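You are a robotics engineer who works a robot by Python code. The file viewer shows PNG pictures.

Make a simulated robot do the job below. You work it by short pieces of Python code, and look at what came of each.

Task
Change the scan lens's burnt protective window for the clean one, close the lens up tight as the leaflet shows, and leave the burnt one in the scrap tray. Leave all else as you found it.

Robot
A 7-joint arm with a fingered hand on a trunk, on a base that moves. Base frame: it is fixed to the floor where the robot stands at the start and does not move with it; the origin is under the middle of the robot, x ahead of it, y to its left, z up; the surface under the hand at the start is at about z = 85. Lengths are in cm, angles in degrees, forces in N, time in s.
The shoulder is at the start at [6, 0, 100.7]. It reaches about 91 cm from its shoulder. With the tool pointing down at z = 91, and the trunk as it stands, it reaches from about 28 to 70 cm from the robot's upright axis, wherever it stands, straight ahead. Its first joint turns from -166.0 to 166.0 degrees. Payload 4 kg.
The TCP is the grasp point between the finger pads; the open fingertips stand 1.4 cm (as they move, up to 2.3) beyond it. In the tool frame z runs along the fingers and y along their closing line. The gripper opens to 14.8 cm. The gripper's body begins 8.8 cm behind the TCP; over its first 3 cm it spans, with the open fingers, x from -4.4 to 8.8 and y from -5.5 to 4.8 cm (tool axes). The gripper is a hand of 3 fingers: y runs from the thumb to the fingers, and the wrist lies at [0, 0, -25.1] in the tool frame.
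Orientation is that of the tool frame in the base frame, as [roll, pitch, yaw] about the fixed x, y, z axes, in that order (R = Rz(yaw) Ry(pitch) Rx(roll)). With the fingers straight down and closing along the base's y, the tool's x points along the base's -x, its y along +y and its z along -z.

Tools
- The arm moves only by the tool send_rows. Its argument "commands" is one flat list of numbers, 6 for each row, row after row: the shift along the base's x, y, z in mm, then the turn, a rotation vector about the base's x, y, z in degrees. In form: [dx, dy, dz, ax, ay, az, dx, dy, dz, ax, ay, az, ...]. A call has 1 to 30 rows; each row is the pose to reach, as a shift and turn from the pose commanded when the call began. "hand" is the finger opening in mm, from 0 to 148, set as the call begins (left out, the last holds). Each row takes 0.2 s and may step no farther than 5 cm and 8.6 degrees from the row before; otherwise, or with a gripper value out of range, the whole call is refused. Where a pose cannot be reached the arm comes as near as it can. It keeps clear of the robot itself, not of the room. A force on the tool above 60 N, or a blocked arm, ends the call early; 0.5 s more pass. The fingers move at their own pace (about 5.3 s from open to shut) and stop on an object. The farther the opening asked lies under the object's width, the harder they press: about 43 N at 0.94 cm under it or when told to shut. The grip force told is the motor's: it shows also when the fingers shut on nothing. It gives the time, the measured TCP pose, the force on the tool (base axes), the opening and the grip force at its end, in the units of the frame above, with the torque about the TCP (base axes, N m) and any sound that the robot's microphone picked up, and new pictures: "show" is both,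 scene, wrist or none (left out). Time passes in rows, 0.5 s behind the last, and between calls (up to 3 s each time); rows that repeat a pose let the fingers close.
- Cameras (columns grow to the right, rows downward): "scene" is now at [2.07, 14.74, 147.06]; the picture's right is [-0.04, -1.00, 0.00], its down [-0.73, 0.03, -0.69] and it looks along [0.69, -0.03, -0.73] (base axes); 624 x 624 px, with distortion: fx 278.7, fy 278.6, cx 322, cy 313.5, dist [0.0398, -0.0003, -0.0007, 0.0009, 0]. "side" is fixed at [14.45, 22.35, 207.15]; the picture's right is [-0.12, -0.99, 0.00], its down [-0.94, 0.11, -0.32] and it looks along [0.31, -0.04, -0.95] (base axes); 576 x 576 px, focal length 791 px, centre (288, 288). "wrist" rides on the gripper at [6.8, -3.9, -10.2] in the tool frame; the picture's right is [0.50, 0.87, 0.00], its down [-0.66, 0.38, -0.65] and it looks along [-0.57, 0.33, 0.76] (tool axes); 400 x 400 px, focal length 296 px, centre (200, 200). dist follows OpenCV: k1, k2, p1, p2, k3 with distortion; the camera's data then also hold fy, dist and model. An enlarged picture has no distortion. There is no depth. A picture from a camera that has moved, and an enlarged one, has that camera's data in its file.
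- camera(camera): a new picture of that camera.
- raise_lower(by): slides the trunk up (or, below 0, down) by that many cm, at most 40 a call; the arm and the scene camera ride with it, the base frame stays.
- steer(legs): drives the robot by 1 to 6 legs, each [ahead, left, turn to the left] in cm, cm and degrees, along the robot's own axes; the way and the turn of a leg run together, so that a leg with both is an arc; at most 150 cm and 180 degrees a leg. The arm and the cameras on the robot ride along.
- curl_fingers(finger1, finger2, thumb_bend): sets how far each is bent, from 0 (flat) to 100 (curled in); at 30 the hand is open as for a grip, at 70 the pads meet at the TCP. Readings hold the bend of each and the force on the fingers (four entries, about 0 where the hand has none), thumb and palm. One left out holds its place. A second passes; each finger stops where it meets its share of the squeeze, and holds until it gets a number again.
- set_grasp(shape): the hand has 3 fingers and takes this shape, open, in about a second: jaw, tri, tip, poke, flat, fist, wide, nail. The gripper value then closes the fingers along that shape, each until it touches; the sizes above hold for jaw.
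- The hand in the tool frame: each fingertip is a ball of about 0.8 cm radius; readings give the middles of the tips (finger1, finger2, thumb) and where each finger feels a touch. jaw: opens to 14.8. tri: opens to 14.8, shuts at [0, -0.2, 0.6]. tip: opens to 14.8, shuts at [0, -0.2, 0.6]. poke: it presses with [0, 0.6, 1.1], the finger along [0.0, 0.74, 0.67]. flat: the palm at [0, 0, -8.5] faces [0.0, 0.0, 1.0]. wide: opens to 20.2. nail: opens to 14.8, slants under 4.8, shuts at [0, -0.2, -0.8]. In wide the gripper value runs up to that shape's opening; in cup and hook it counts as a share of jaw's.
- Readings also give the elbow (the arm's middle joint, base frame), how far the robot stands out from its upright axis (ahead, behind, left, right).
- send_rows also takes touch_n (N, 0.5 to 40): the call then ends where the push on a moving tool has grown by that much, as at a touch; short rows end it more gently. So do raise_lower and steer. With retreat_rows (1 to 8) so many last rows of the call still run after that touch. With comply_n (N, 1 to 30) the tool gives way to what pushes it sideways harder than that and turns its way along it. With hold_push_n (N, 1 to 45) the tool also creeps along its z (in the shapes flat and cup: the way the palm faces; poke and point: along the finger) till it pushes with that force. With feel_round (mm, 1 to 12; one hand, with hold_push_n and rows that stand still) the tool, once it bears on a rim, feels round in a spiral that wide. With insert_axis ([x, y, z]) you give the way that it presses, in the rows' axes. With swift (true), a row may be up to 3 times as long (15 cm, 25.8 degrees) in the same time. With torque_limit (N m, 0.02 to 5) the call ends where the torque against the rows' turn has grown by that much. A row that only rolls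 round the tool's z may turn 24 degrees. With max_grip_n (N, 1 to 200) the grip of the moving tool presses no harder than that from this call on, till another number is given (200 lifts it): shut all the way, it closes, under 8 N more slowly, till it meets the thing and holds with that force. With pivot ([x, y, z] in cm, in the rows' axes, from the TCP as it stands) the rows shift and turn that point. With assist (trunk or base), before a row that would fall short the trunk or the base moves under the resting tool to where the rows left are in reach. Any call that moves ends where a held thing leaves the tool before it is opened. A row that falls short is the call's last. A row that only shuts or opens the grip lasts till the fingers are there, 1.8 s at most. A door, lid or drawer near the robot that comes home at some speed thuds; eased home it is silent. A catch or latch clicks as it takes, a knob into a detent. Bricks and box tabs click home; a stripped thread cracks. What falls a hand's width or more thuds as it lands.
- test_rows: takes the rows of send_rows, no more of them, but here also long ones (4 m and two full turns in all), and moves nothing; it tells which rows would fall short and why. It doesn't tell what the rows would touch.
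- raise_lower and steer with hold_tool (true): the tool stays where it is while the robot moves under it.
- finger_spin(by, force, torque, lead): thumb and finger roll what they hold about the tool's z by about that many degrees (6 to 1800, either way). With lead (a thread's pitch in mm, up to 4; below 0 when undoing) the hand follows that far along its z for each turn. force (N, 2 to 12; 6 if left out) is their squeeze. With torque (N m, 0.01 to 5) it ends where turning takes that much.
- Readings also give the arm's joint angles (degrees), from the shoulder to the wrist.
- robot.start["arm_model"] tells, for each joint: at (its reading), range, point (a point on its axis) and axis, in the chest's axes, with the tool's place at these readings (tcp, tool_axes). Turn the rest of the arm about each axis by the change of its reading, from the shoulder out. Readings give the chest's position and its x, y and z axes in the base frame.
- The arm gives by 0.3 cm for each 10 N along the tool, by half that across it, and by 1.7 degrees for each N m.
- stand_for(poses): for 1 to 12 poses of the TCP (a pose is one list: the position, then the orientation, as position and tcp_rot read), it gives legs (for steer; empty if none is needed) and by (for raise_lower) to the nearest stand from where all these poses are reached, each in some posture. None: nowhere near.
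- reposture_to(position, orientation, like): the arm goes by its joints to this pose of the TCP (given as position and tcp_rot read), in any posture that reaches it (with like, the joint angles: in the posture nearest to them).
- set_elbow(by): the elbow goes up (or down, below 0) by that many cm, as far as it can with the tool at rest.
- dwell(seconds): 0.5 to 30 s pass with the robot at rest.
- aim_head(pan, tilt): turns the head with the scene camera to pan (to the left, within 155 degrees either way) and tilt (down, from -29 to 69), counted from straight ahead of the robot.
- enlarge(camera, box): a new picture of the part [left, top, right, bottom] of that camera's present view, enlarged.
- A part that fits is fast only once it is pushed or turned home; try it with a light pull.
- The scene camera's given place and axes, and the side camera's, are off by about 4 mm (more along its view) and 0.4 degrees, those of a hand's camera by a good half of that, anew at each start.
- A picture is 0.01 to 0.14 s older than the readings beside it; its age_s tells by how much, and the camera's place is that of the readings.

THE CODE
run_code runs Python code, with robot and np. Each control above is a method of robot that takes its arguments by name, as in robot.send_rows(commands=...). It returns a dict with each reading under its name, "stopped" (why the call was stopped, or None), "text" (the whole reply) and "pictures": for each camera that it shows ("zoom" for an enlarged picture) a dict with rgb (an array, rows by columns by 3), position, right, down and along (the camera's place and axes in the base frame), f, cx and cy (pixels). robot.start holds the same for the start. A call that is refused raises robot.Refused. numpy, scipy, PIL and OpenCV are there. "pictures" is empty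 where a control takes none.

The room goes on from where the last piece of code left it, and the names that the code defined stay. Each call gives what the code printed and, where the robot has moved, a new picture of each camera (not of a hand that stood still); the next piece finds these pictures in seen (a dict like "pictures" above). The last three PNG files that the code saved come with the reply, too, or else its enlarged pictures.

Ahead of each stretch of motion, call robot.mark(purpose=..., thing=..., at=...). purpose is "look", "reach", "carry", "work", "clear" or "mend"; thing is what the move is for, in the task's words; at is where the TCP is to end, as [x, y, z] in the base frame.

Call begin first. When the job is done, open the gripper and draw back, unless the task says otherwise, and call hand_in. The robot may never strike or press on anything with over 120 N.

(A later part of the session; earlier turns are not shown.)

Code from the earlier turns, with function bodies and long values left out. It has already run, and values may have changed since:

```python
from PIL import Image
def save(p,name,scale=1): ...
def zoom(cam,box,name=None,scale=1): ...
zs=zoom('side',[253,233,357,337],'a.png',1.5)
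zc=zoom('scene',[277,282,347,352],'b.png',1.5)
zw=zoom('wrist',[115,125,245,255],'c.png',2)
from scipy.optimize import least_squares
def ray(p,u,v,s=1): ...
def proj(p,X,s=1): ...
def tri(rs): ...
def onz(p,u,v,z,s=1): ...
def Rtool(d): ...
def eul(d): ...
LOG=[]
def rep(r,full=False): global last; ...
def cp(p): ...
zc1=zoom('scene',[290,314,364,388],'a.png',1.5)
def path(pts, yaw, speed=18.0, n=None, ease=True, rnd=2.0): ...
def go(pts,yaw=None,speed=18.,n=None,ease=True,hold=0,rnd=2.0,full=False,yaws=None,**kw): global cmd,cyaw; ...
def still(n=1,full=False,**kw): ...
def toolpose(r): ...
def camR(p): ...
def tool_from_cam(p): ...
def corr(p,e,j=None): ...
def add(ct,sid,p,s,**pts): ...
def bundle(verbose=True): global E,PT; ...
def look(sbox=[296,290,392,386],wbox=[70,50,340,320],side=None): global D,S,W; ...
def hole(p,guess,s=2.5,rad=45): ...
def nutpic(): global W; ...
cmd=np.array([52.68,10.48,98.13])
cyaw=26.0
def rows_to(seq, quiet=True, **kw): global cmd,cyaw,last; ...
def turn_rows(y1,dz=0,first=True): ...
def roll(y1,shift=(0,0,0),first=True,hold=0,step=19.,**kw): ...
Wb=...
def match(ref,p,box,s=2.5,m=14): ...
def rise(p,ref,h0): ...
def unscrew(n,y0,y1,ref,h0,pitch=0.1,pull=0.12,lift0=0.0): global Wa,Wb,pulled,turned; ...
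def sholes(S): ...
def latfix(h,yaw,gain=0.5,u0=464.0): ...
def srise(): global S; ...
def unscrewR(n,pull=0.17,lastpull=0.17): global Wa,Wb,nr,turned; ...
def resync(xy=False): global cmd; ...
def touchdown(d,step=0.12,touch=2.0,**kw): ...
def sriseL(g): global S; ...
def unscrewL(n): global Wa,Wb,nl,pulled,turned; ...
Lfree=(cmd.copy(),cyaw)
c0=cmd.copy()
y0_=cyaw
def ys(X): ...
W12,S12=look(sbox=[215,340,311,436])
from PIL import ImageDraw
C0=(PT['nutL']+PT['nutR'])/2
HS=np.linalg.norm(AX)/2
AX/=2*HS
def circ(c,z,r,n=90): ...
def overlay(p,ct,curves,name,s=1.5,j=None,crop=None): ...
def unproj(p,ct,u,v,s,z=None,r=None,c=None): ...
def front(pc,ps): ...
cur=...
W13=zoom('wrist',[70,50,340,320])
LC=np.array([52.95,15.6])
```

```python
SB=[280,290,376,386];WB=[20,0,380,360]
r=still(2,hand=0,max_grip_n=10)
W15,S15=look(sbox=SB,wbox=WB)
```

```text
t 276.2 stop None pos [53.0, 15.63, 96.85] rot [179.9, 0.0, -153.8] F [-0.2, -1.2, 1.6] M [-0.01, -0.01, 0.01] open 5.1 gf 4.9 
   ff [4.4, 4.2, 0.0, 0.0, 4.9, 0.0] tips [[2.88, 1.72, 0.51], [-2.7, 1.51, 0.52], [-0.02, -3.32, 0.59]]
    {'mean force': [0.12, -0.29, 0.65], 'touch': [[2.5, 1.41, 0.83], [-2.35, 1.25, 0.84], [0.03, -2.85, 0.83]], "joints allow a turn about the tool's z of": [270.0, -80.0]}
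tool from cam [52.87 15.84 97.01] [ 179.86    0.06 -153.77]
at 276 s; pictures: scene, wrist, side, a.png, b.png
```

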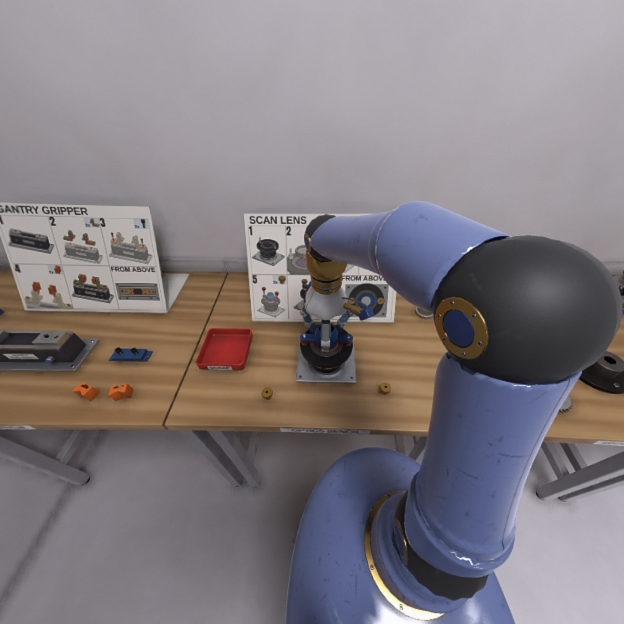

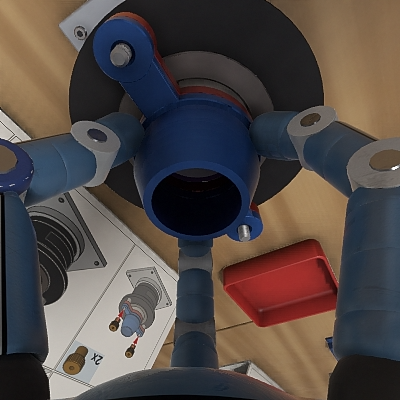

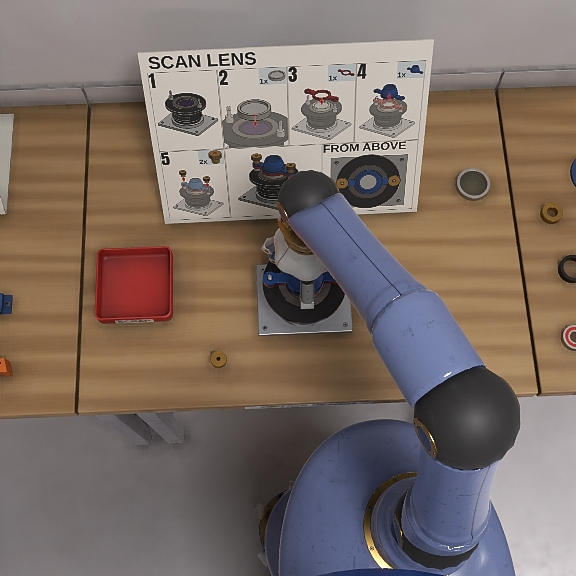

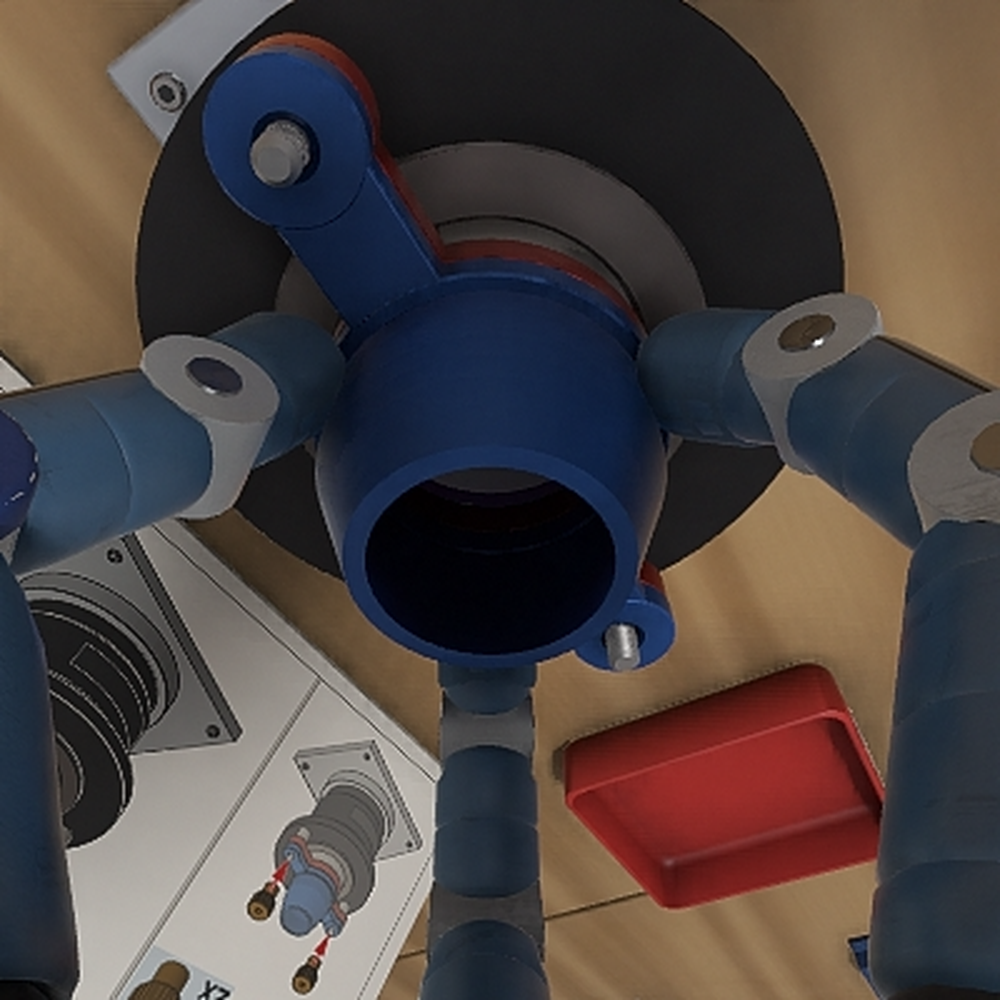

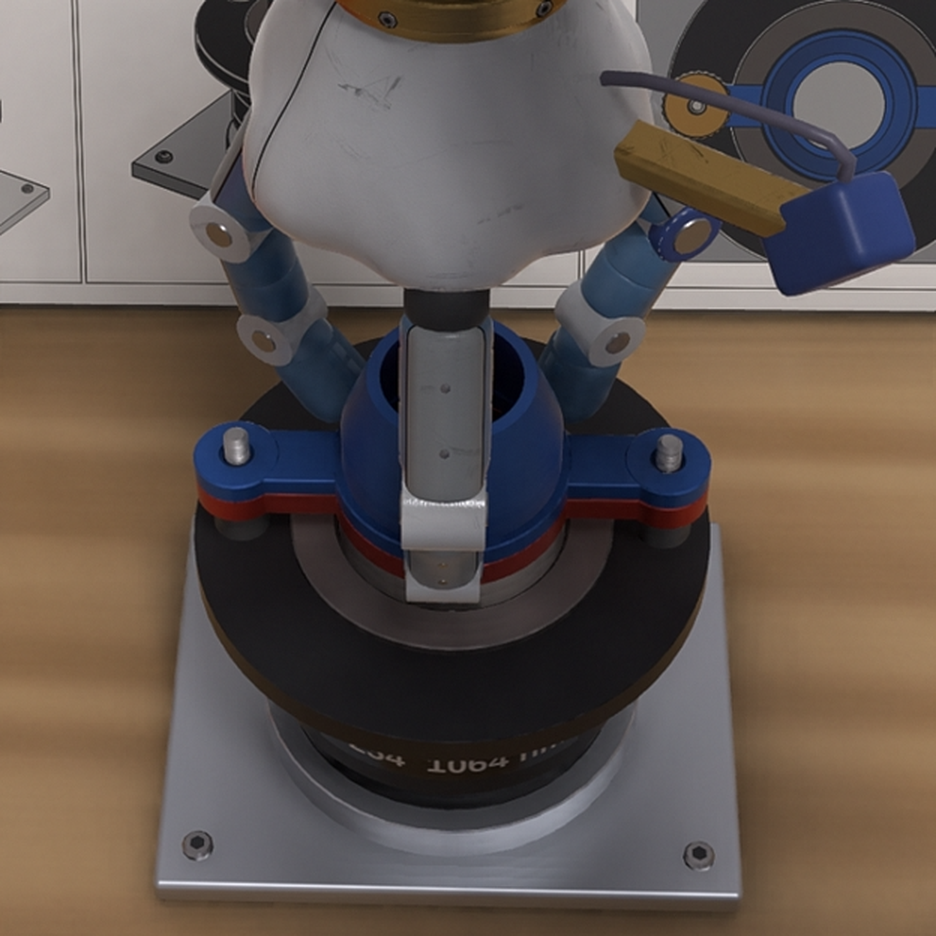

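```python
nozGrip=(cmd.copy(),cyaw)
robot.mark(purpose='carry',thing='blue nozzle (lay aside on the bench)',at=[55,-1.5,86.8])
r=go(cmd+[0,0,2.3],n=6)
W16,S16=look(sbox=SB,wbox=WB)
```

```text
t 278.4 stop None pos [52.93, 15.75, 99.23] rot [179.9, 0.0, -153.8] F [0.4, 0.1, -0.4] M [0.02, 0.01, -0.01] open 4.96 gf 10.5 
   ff [9.2, 8.5, 0.0, 0.0, 9.3, 0.0] tips [[2.9, 1.7, 0.56], [-2.62, 1.52, 0.46], [0.02, -3.24, 0.54]]
    {'touch': [[2.52, 1.42, 0.56], [-2.1, 1.29, 0.64], [0.05, -2.75, 0.61]], "joints allow a turn about the tool's z of": [270.0, -80.0]}
   cmd [52.95 15.6  99.25] 26.0
tool from cam [52.91 15.81 99.14] [ 179.88    0.12 -153.79]
at 278 s; pictures: scene, wrist, side, a.png, b.png
```

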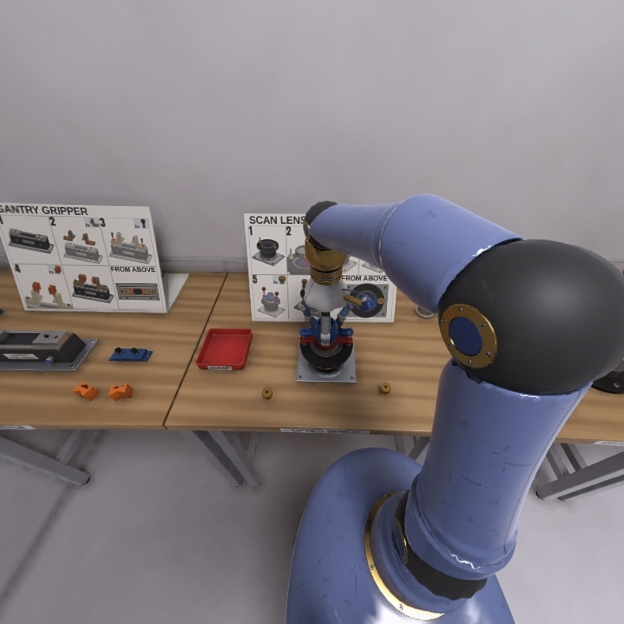

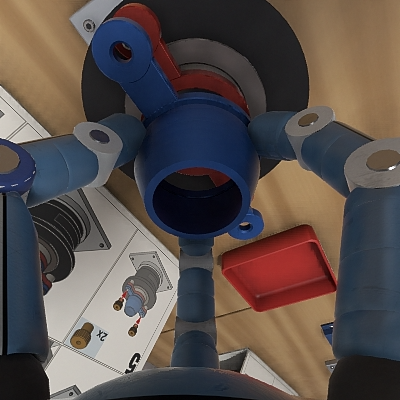

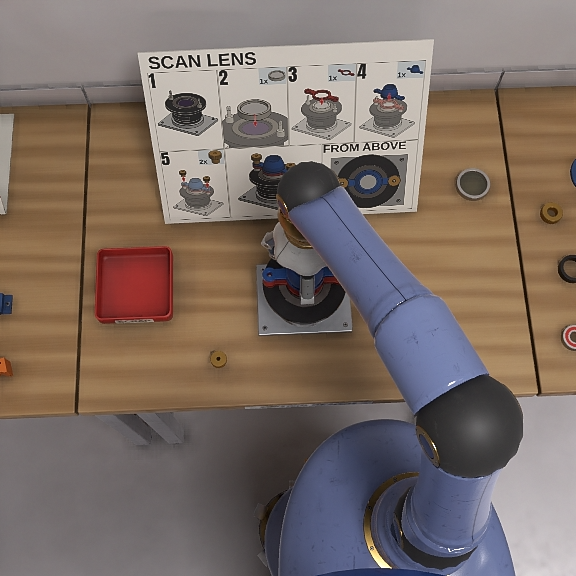

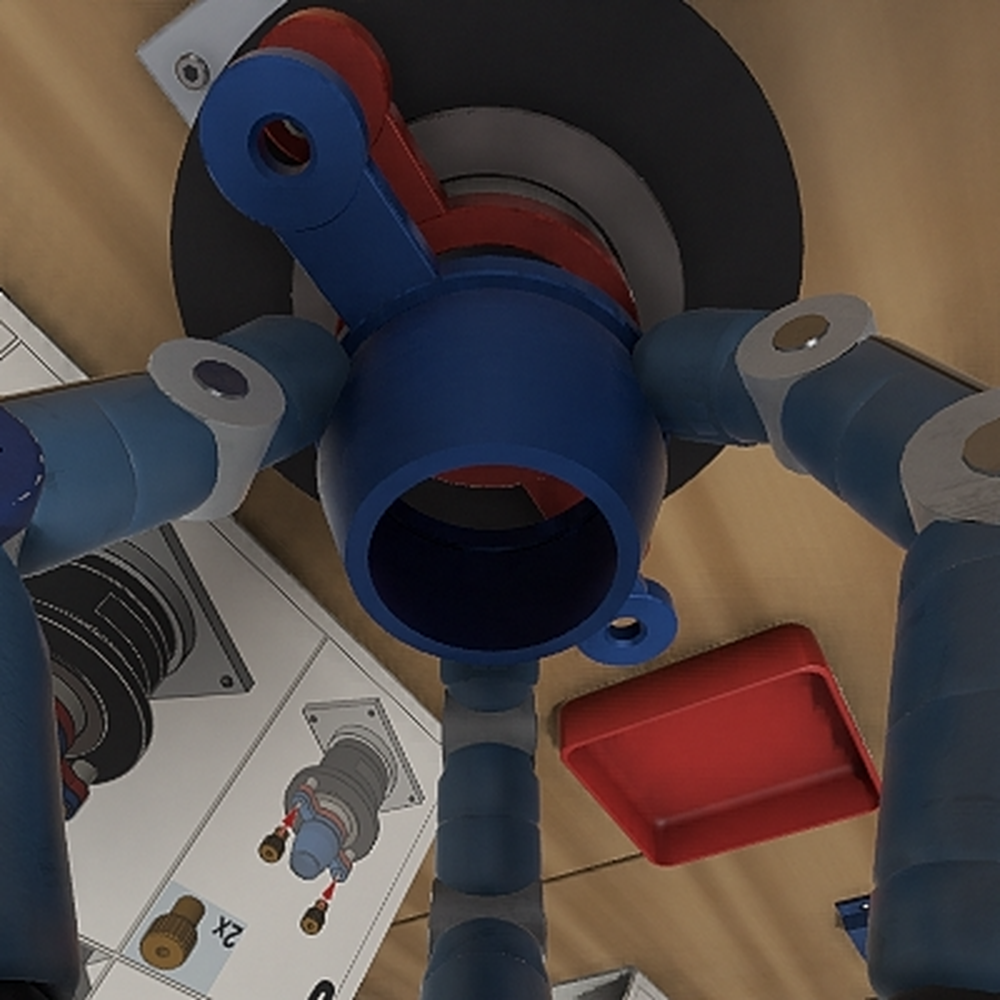

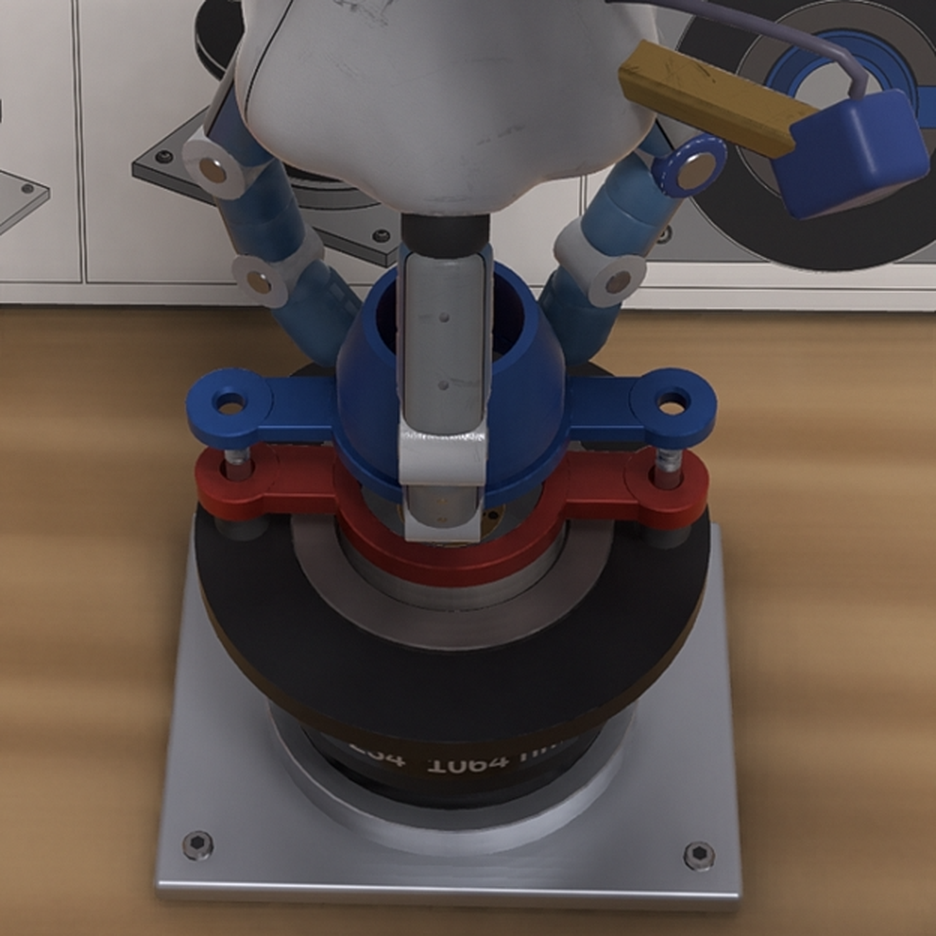

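```python
r=go([[53.2,13.5,100.2],[55,-3,99.5],[55,-3,87.3]],speed=18)
r=touchdown(1.0)
W17,S17=look(sbox=[345,300,441,396],wbox=WB)
```

```text
t 281.5 stop None pos [55.09, -2.97, 87.48] rot [-179.8, 0.0, -153.8] F [0.4, -0.1, -0.6] M [0.0, -0.02, 0.02] open 4.96 gf 10.6 
   ff [8.8, 8.5, 0.0, 0.0, 9.3, 0.0] tips [[2.81, 1.6, 0.62], [-2.62, 1.52, 0.46], [0.02, -3.24, 0.54]]
    {'touch': [[2.38, 1.39, 0.52], [-2.2, 1.31, 0.65], [-0.02, -2.7, 0.52]], "joints allow a turn about the tool's z of": [350.0, -100.0]}
   cmd [55.  -3.  87.3] 26.0
t 283.5 stop stopped in row 7: the force on the tool changed by as much as was asked; the commanded pose now lies on the row's line, as far along as the tool got pos [55.1, -3.0, 86.66] rot [-179.9, 0.1, -153.8] F [0.2, 0.0, 1.3] M [0.1, 0.0, -0.01] open 5.01 gf 10.1 
   ff [9.4, 9.7, 0.0, 0.1, 9.5, 0.1] tips [[2.74, 1.69, 0.52], [-2.62, 1.52, 0.46], [0.02, -3.24, 0.54]]
    {'touch': [[2.39, 1.43, 0.57], [-2.14, 1.3, 0.7], [0.02, -2.78, 0.6]], "joints allow a turn about the tool's z of": [350.0, -100.0], 'stopped in row 7': "the force on the tool changed by as much as was asked; the commanded pose now lies on the row's line, as far along as the tool got"}
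   cmd [55.  -3.  86.3] 26.0
!!! STOPPED: cmd must be resynced: stopped in row 7: the force on the tool changed by as much as was asked; the commanded pose now lies on the row's line, as far along as the tool got
resync [55.09 -3.   86.73] -> [55.   -3.   86.73]
tool from cam [55.07 -2.9  86.8 ] [-179.92   -0.07 -153.81]
at 283 s; pictures: scene, wrist, side, a.png, b.png
```

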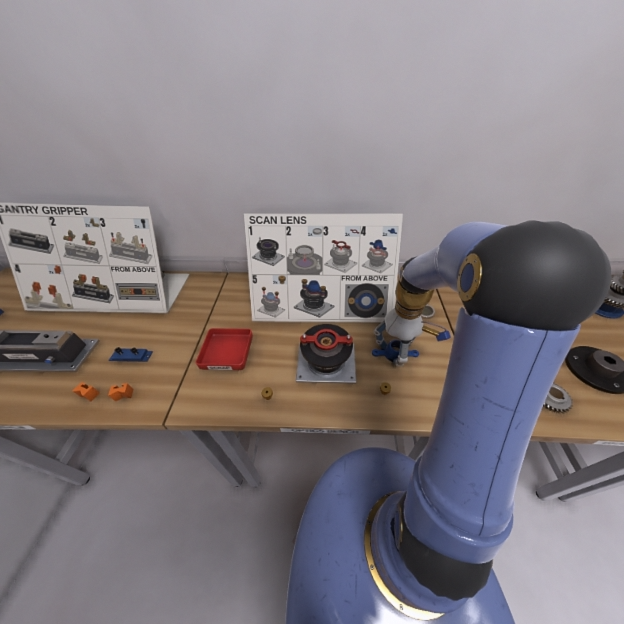

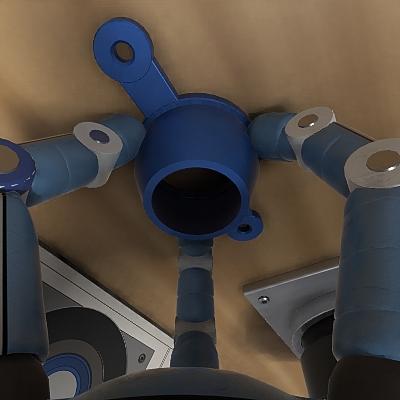

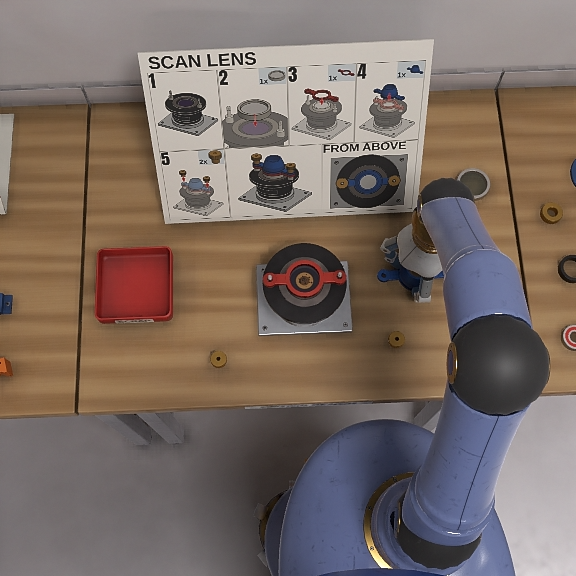

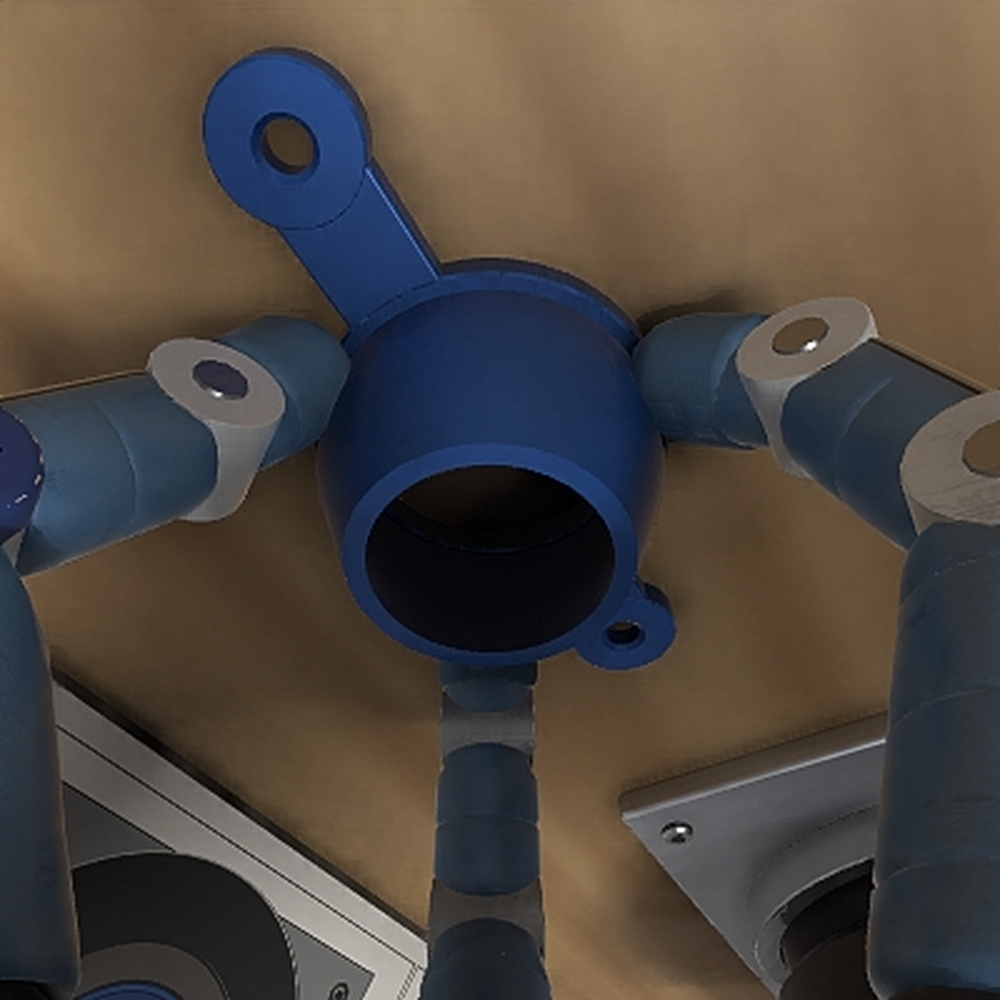

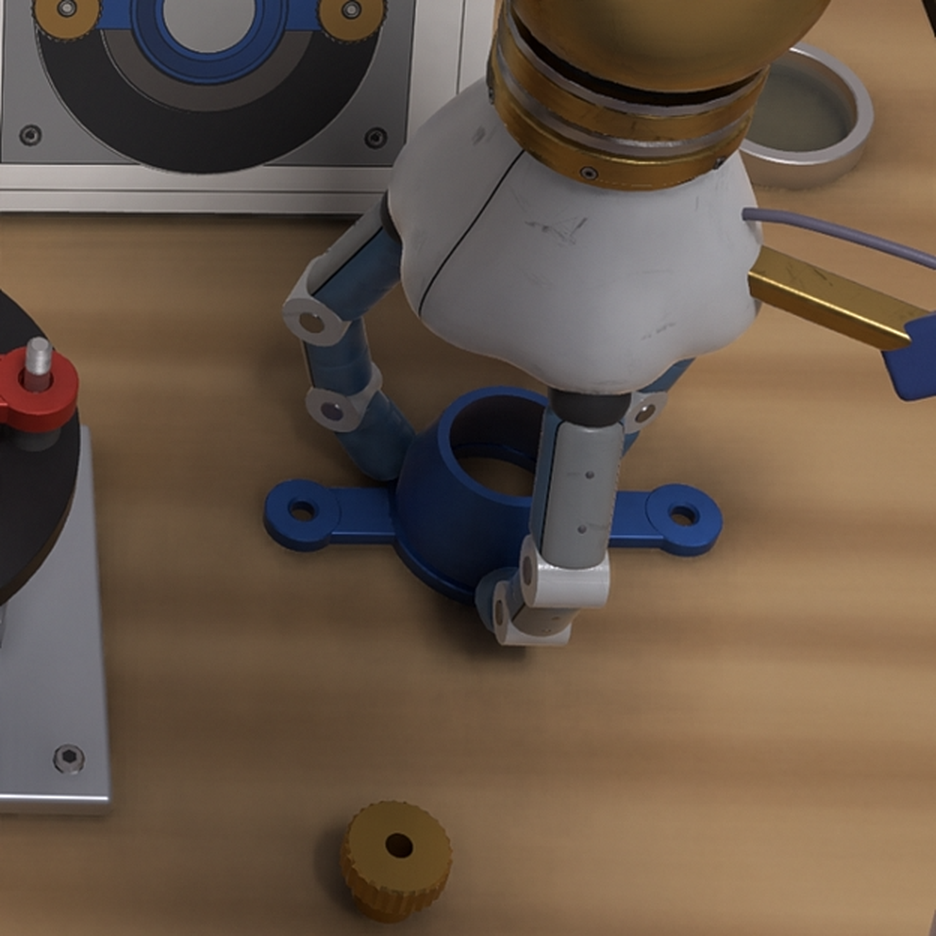

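```python
parkN=(cmd.copy(),cyaw)
Sred0=zoom('scene',SB);Dred0=zoom('side',[253,233,357,337],'c.png',1.5)
robot.mark(purpose='clear',thing='blue nozzle',at=[55,-3,93])
r=still(1,hand=70)
W18=zoom('wrist',WB)
robot.mark(purpose='reach',thing='red clamp ring of the scan lens',at=[52.95,15.6,95.5])
r=go([[55,-3,99.5],[*LC,99.5],[*LC,95.5]],speed=20)
W19,S19=look(sbox=SB,wbox=WB)
```

```text
t 284.7 stop None pos [55.11, -3.0, 86.63] rot [-179.8, 0.0, -153.8] F [-0.5, 0.2, 0.0] M [0.02, 0.02, 0.02] open 6.94 gf 0.0 
   ff [0.0, 0.1, 0.1, 0.0, 0.0, 0.1] tips [[3.74, 2.16, 0.56], [-3.74, 2.11, 0.48], [0.0, -4.19, 0.57]]
    {'mean force': [-0.17, -0.17, 0.59], "joints allow a turn about the tool's z of": [350.0, -100.0]}
t 287.7 stop None pos [53.01, 15.71, 95.53] rot [-179.9, 0.1, -153.9] F [0.3, 0.1, 0.3] M [0.0, 0.0, 0.01] open 7.01 gf 0.1 
   ff [0.0, 0.0, 0.1, 0.1, 0.1, 0.0] tips [[3.74, 2.16, 0.56], [-3.74, 2.11, 0.48], [0.0, -4.19, 0.57]]
    {"joints allow a turn about the tool's z of": [270.0, -80.0]}
   cmd [52.95 15.6  95.5 ] 26.0
tool from cam [52.91 15.83 95.49] [ 179.96    0.02 -153.91]
at 288 s; pictures: scene, wrist, side, c.png, a.png, b.png
```

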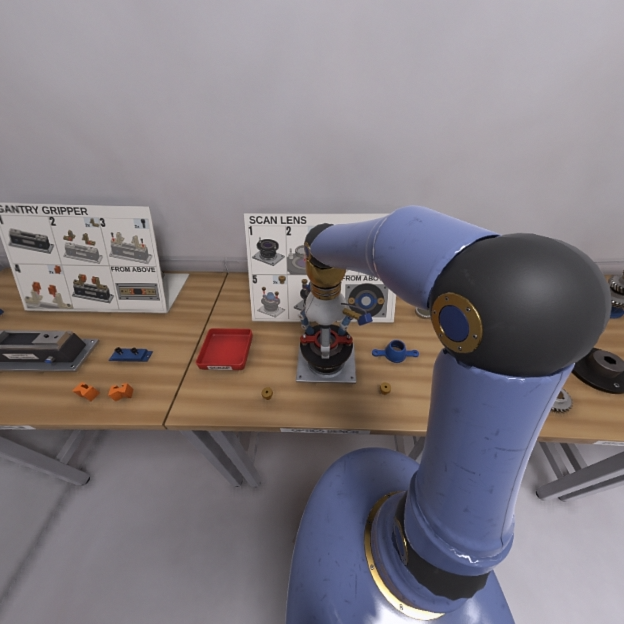

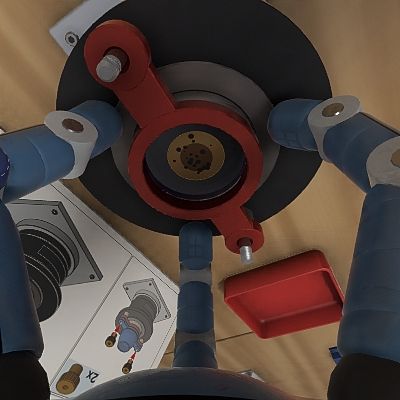

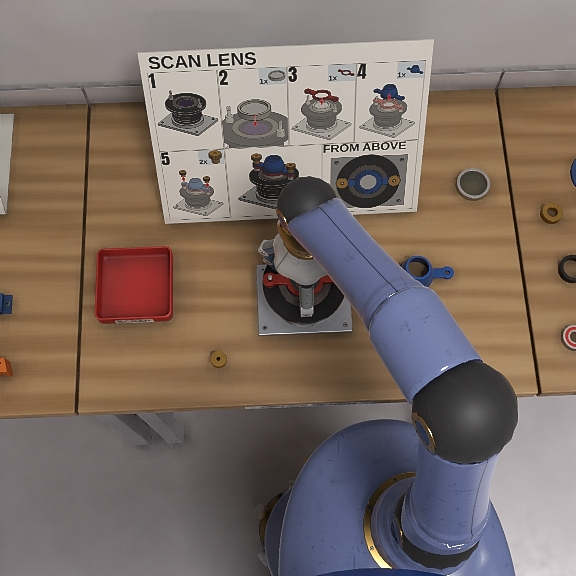

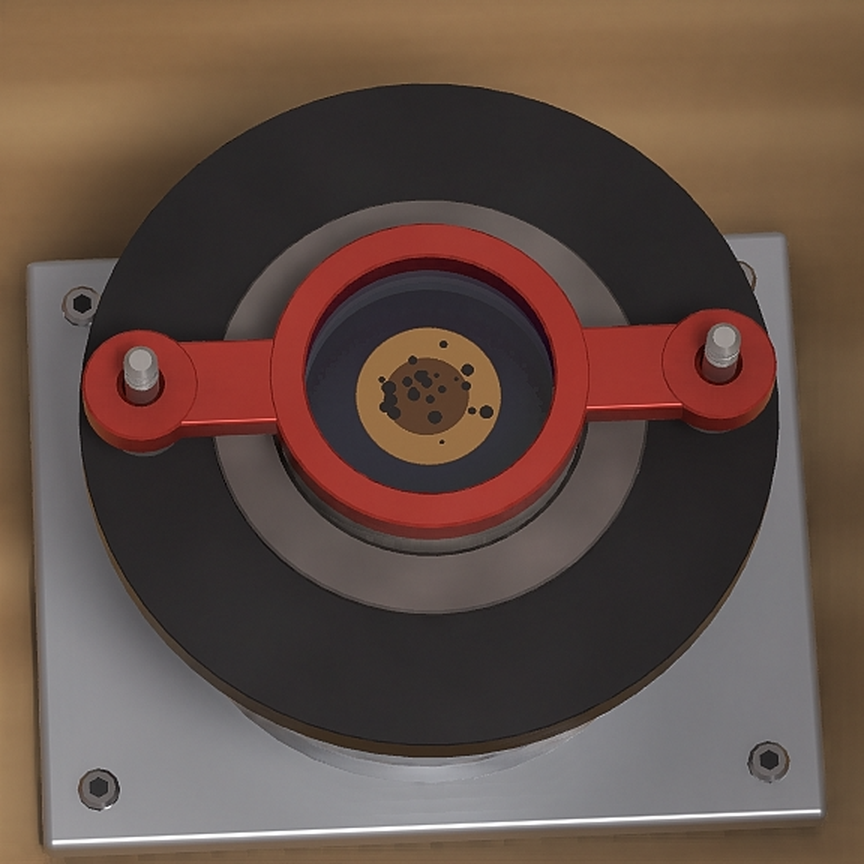

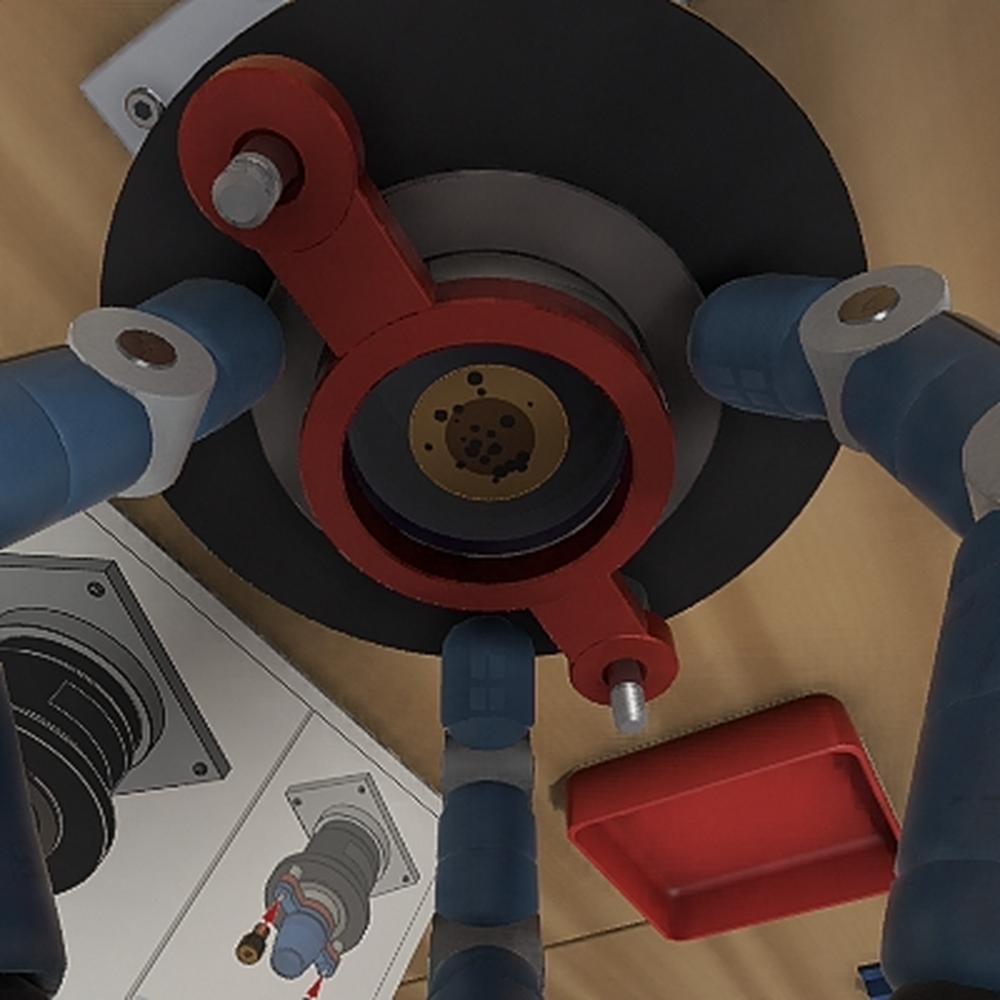

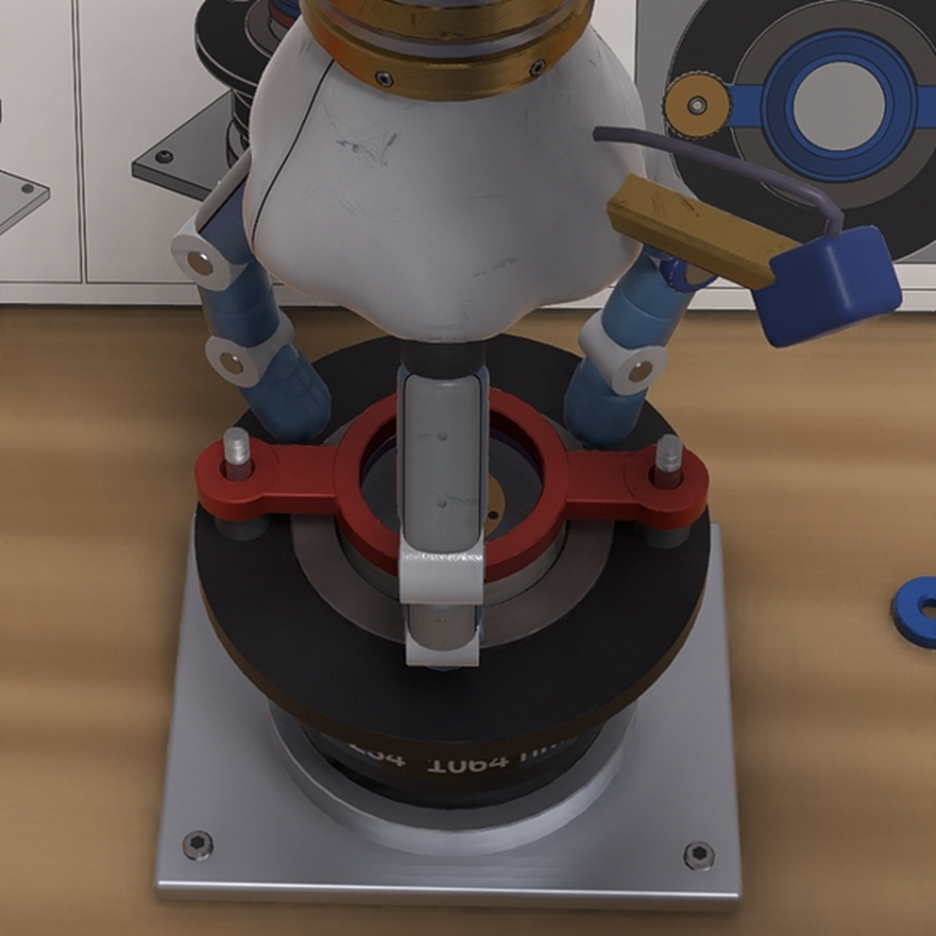

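```python
r=still(3,hand=0,max_grip_n=9)
W20,S20=look(sbox=SB,wbox=WB)
```

```text
t 289.4 stop None pos [53.02, 15.68, 95.54] rot [-179.9, 0.1, -153.9] F [-0.3, -0.6, -0.2] M [-0.03, 0.02, 0.03] open 5.39 gf 8.7 
   ff [8.0, 6.7, 0.1, 0.0, 8.2, 0.0] tips [[3.15, 1.78, 0.65], [-2.96, 1.66, 0.49], [0.05, -3.5, 0.57]]
    {'mean force': [0.05, -0.39, 0.02], 'touch': [[2.56, 1.39, 0.65], [-2.32, 1.31, 0.44], [0.08, -2.9, 0.53]], "joints allow a turn about the tool's z of": [270.0, -80.0]}
tool from cam [52.91 15.79 95.5 ] [ 179.98    0.02 -153.91]
at 289 s; pictures: scene, wrist, side, a.png, b.png
```

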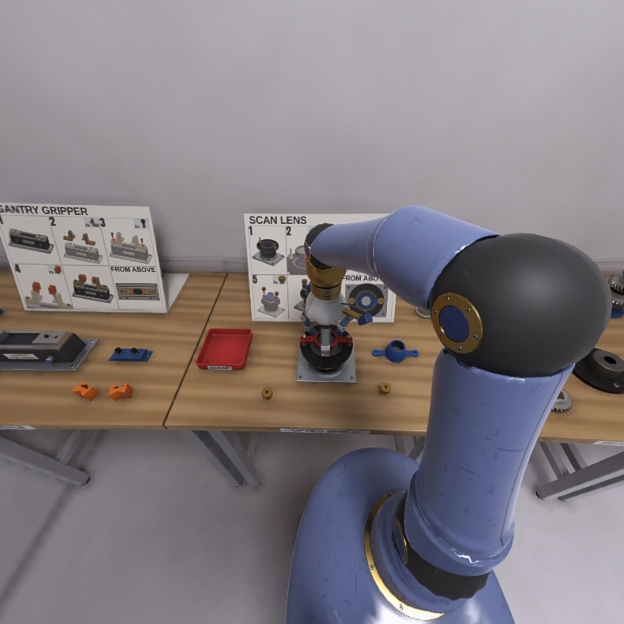

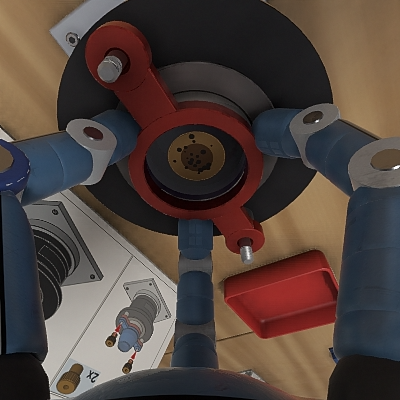

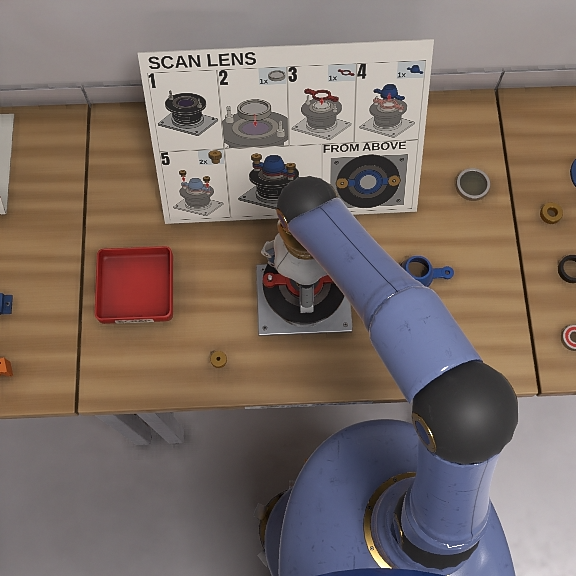

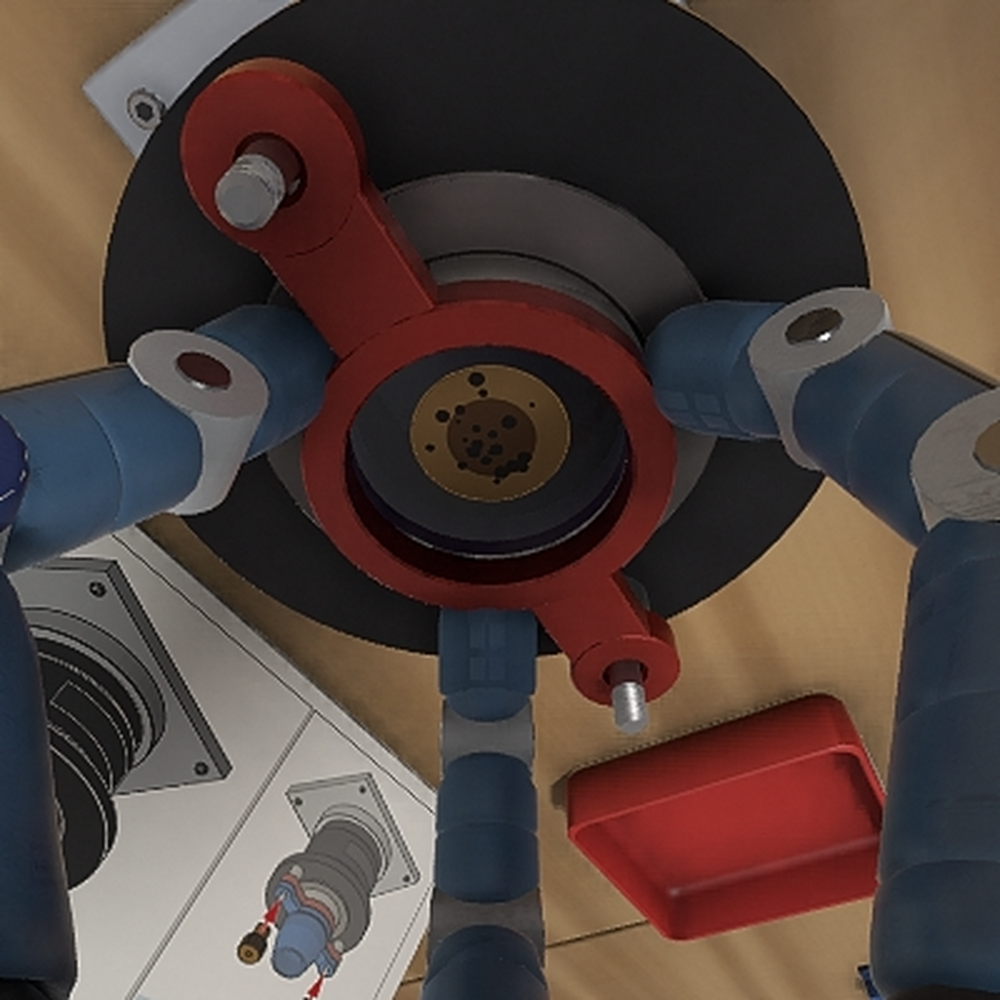

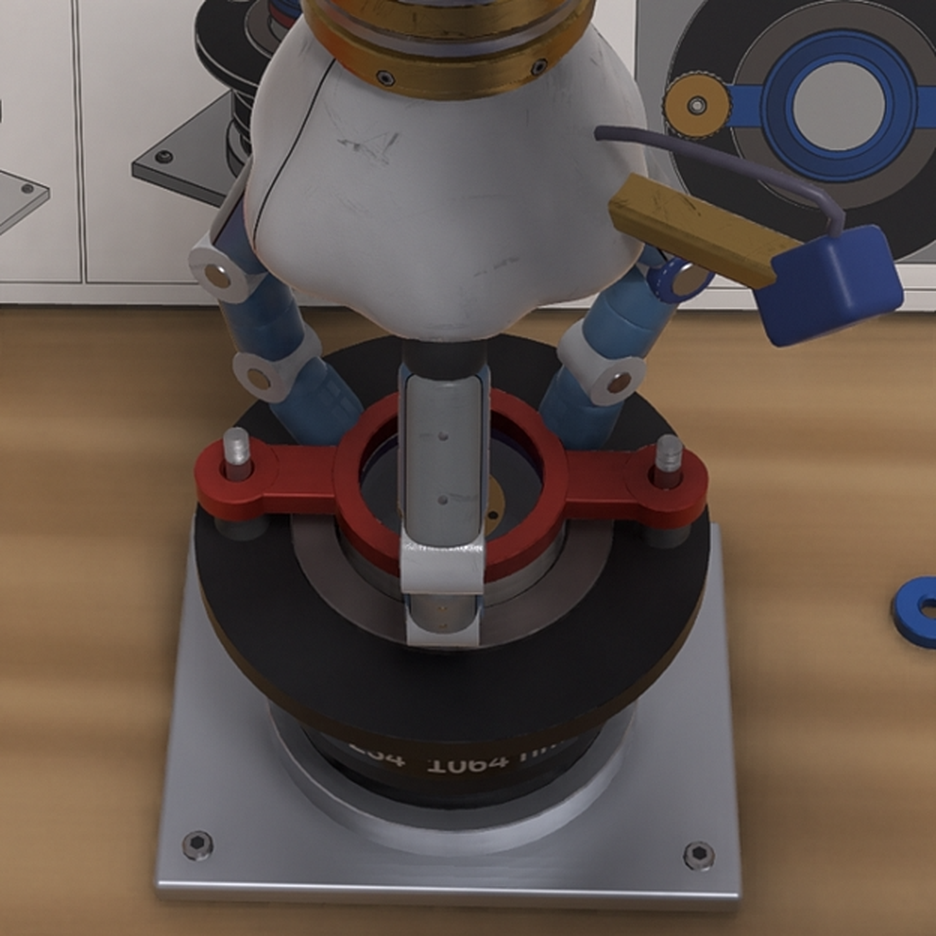

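```python
redGrip=(cmd.copy(),cyaw)
robot.mark(purpose='carry',thing='red clamp ring (lay aside on the bench)',at=[44.5,-9.5,86.2])
r=go(cmd+[0,0,2.9],n=8)
W21,S21=look(sbox=SB,wbox=WB)
```

```text
t 291.2 stop None pos [52.85, 15.63, 98.26] rot [180.0, 0.0, -154.1] F [0.3, -0.6, -0.3] M [0.01, 0.01, 0.02] open 5.39 gf 9.1 
   ff [8.0, 7.0, 0.0, 0.0, 8.1, 0.1] tips [[3.15, 1.78, 0.65], [-2.96, 1.66, 0.49], [0.05, -3.5, 0.57]]
    {'touch': [[2.57, 1.38, 0.64], [-2.38, 1.41, 0.51], [0.09, -2.93, 0.6]], "joints allow a turn about the tool's z of": [270.0, -80.0]}
   cmd [52.95 15.6  98.4 ] 26.0
tool from cam [52.93 15.78 98.39] [-179.98    0.09 -154.1 ]
at 291 s; pictures: scene, wrist, side, a.png, b.png
```

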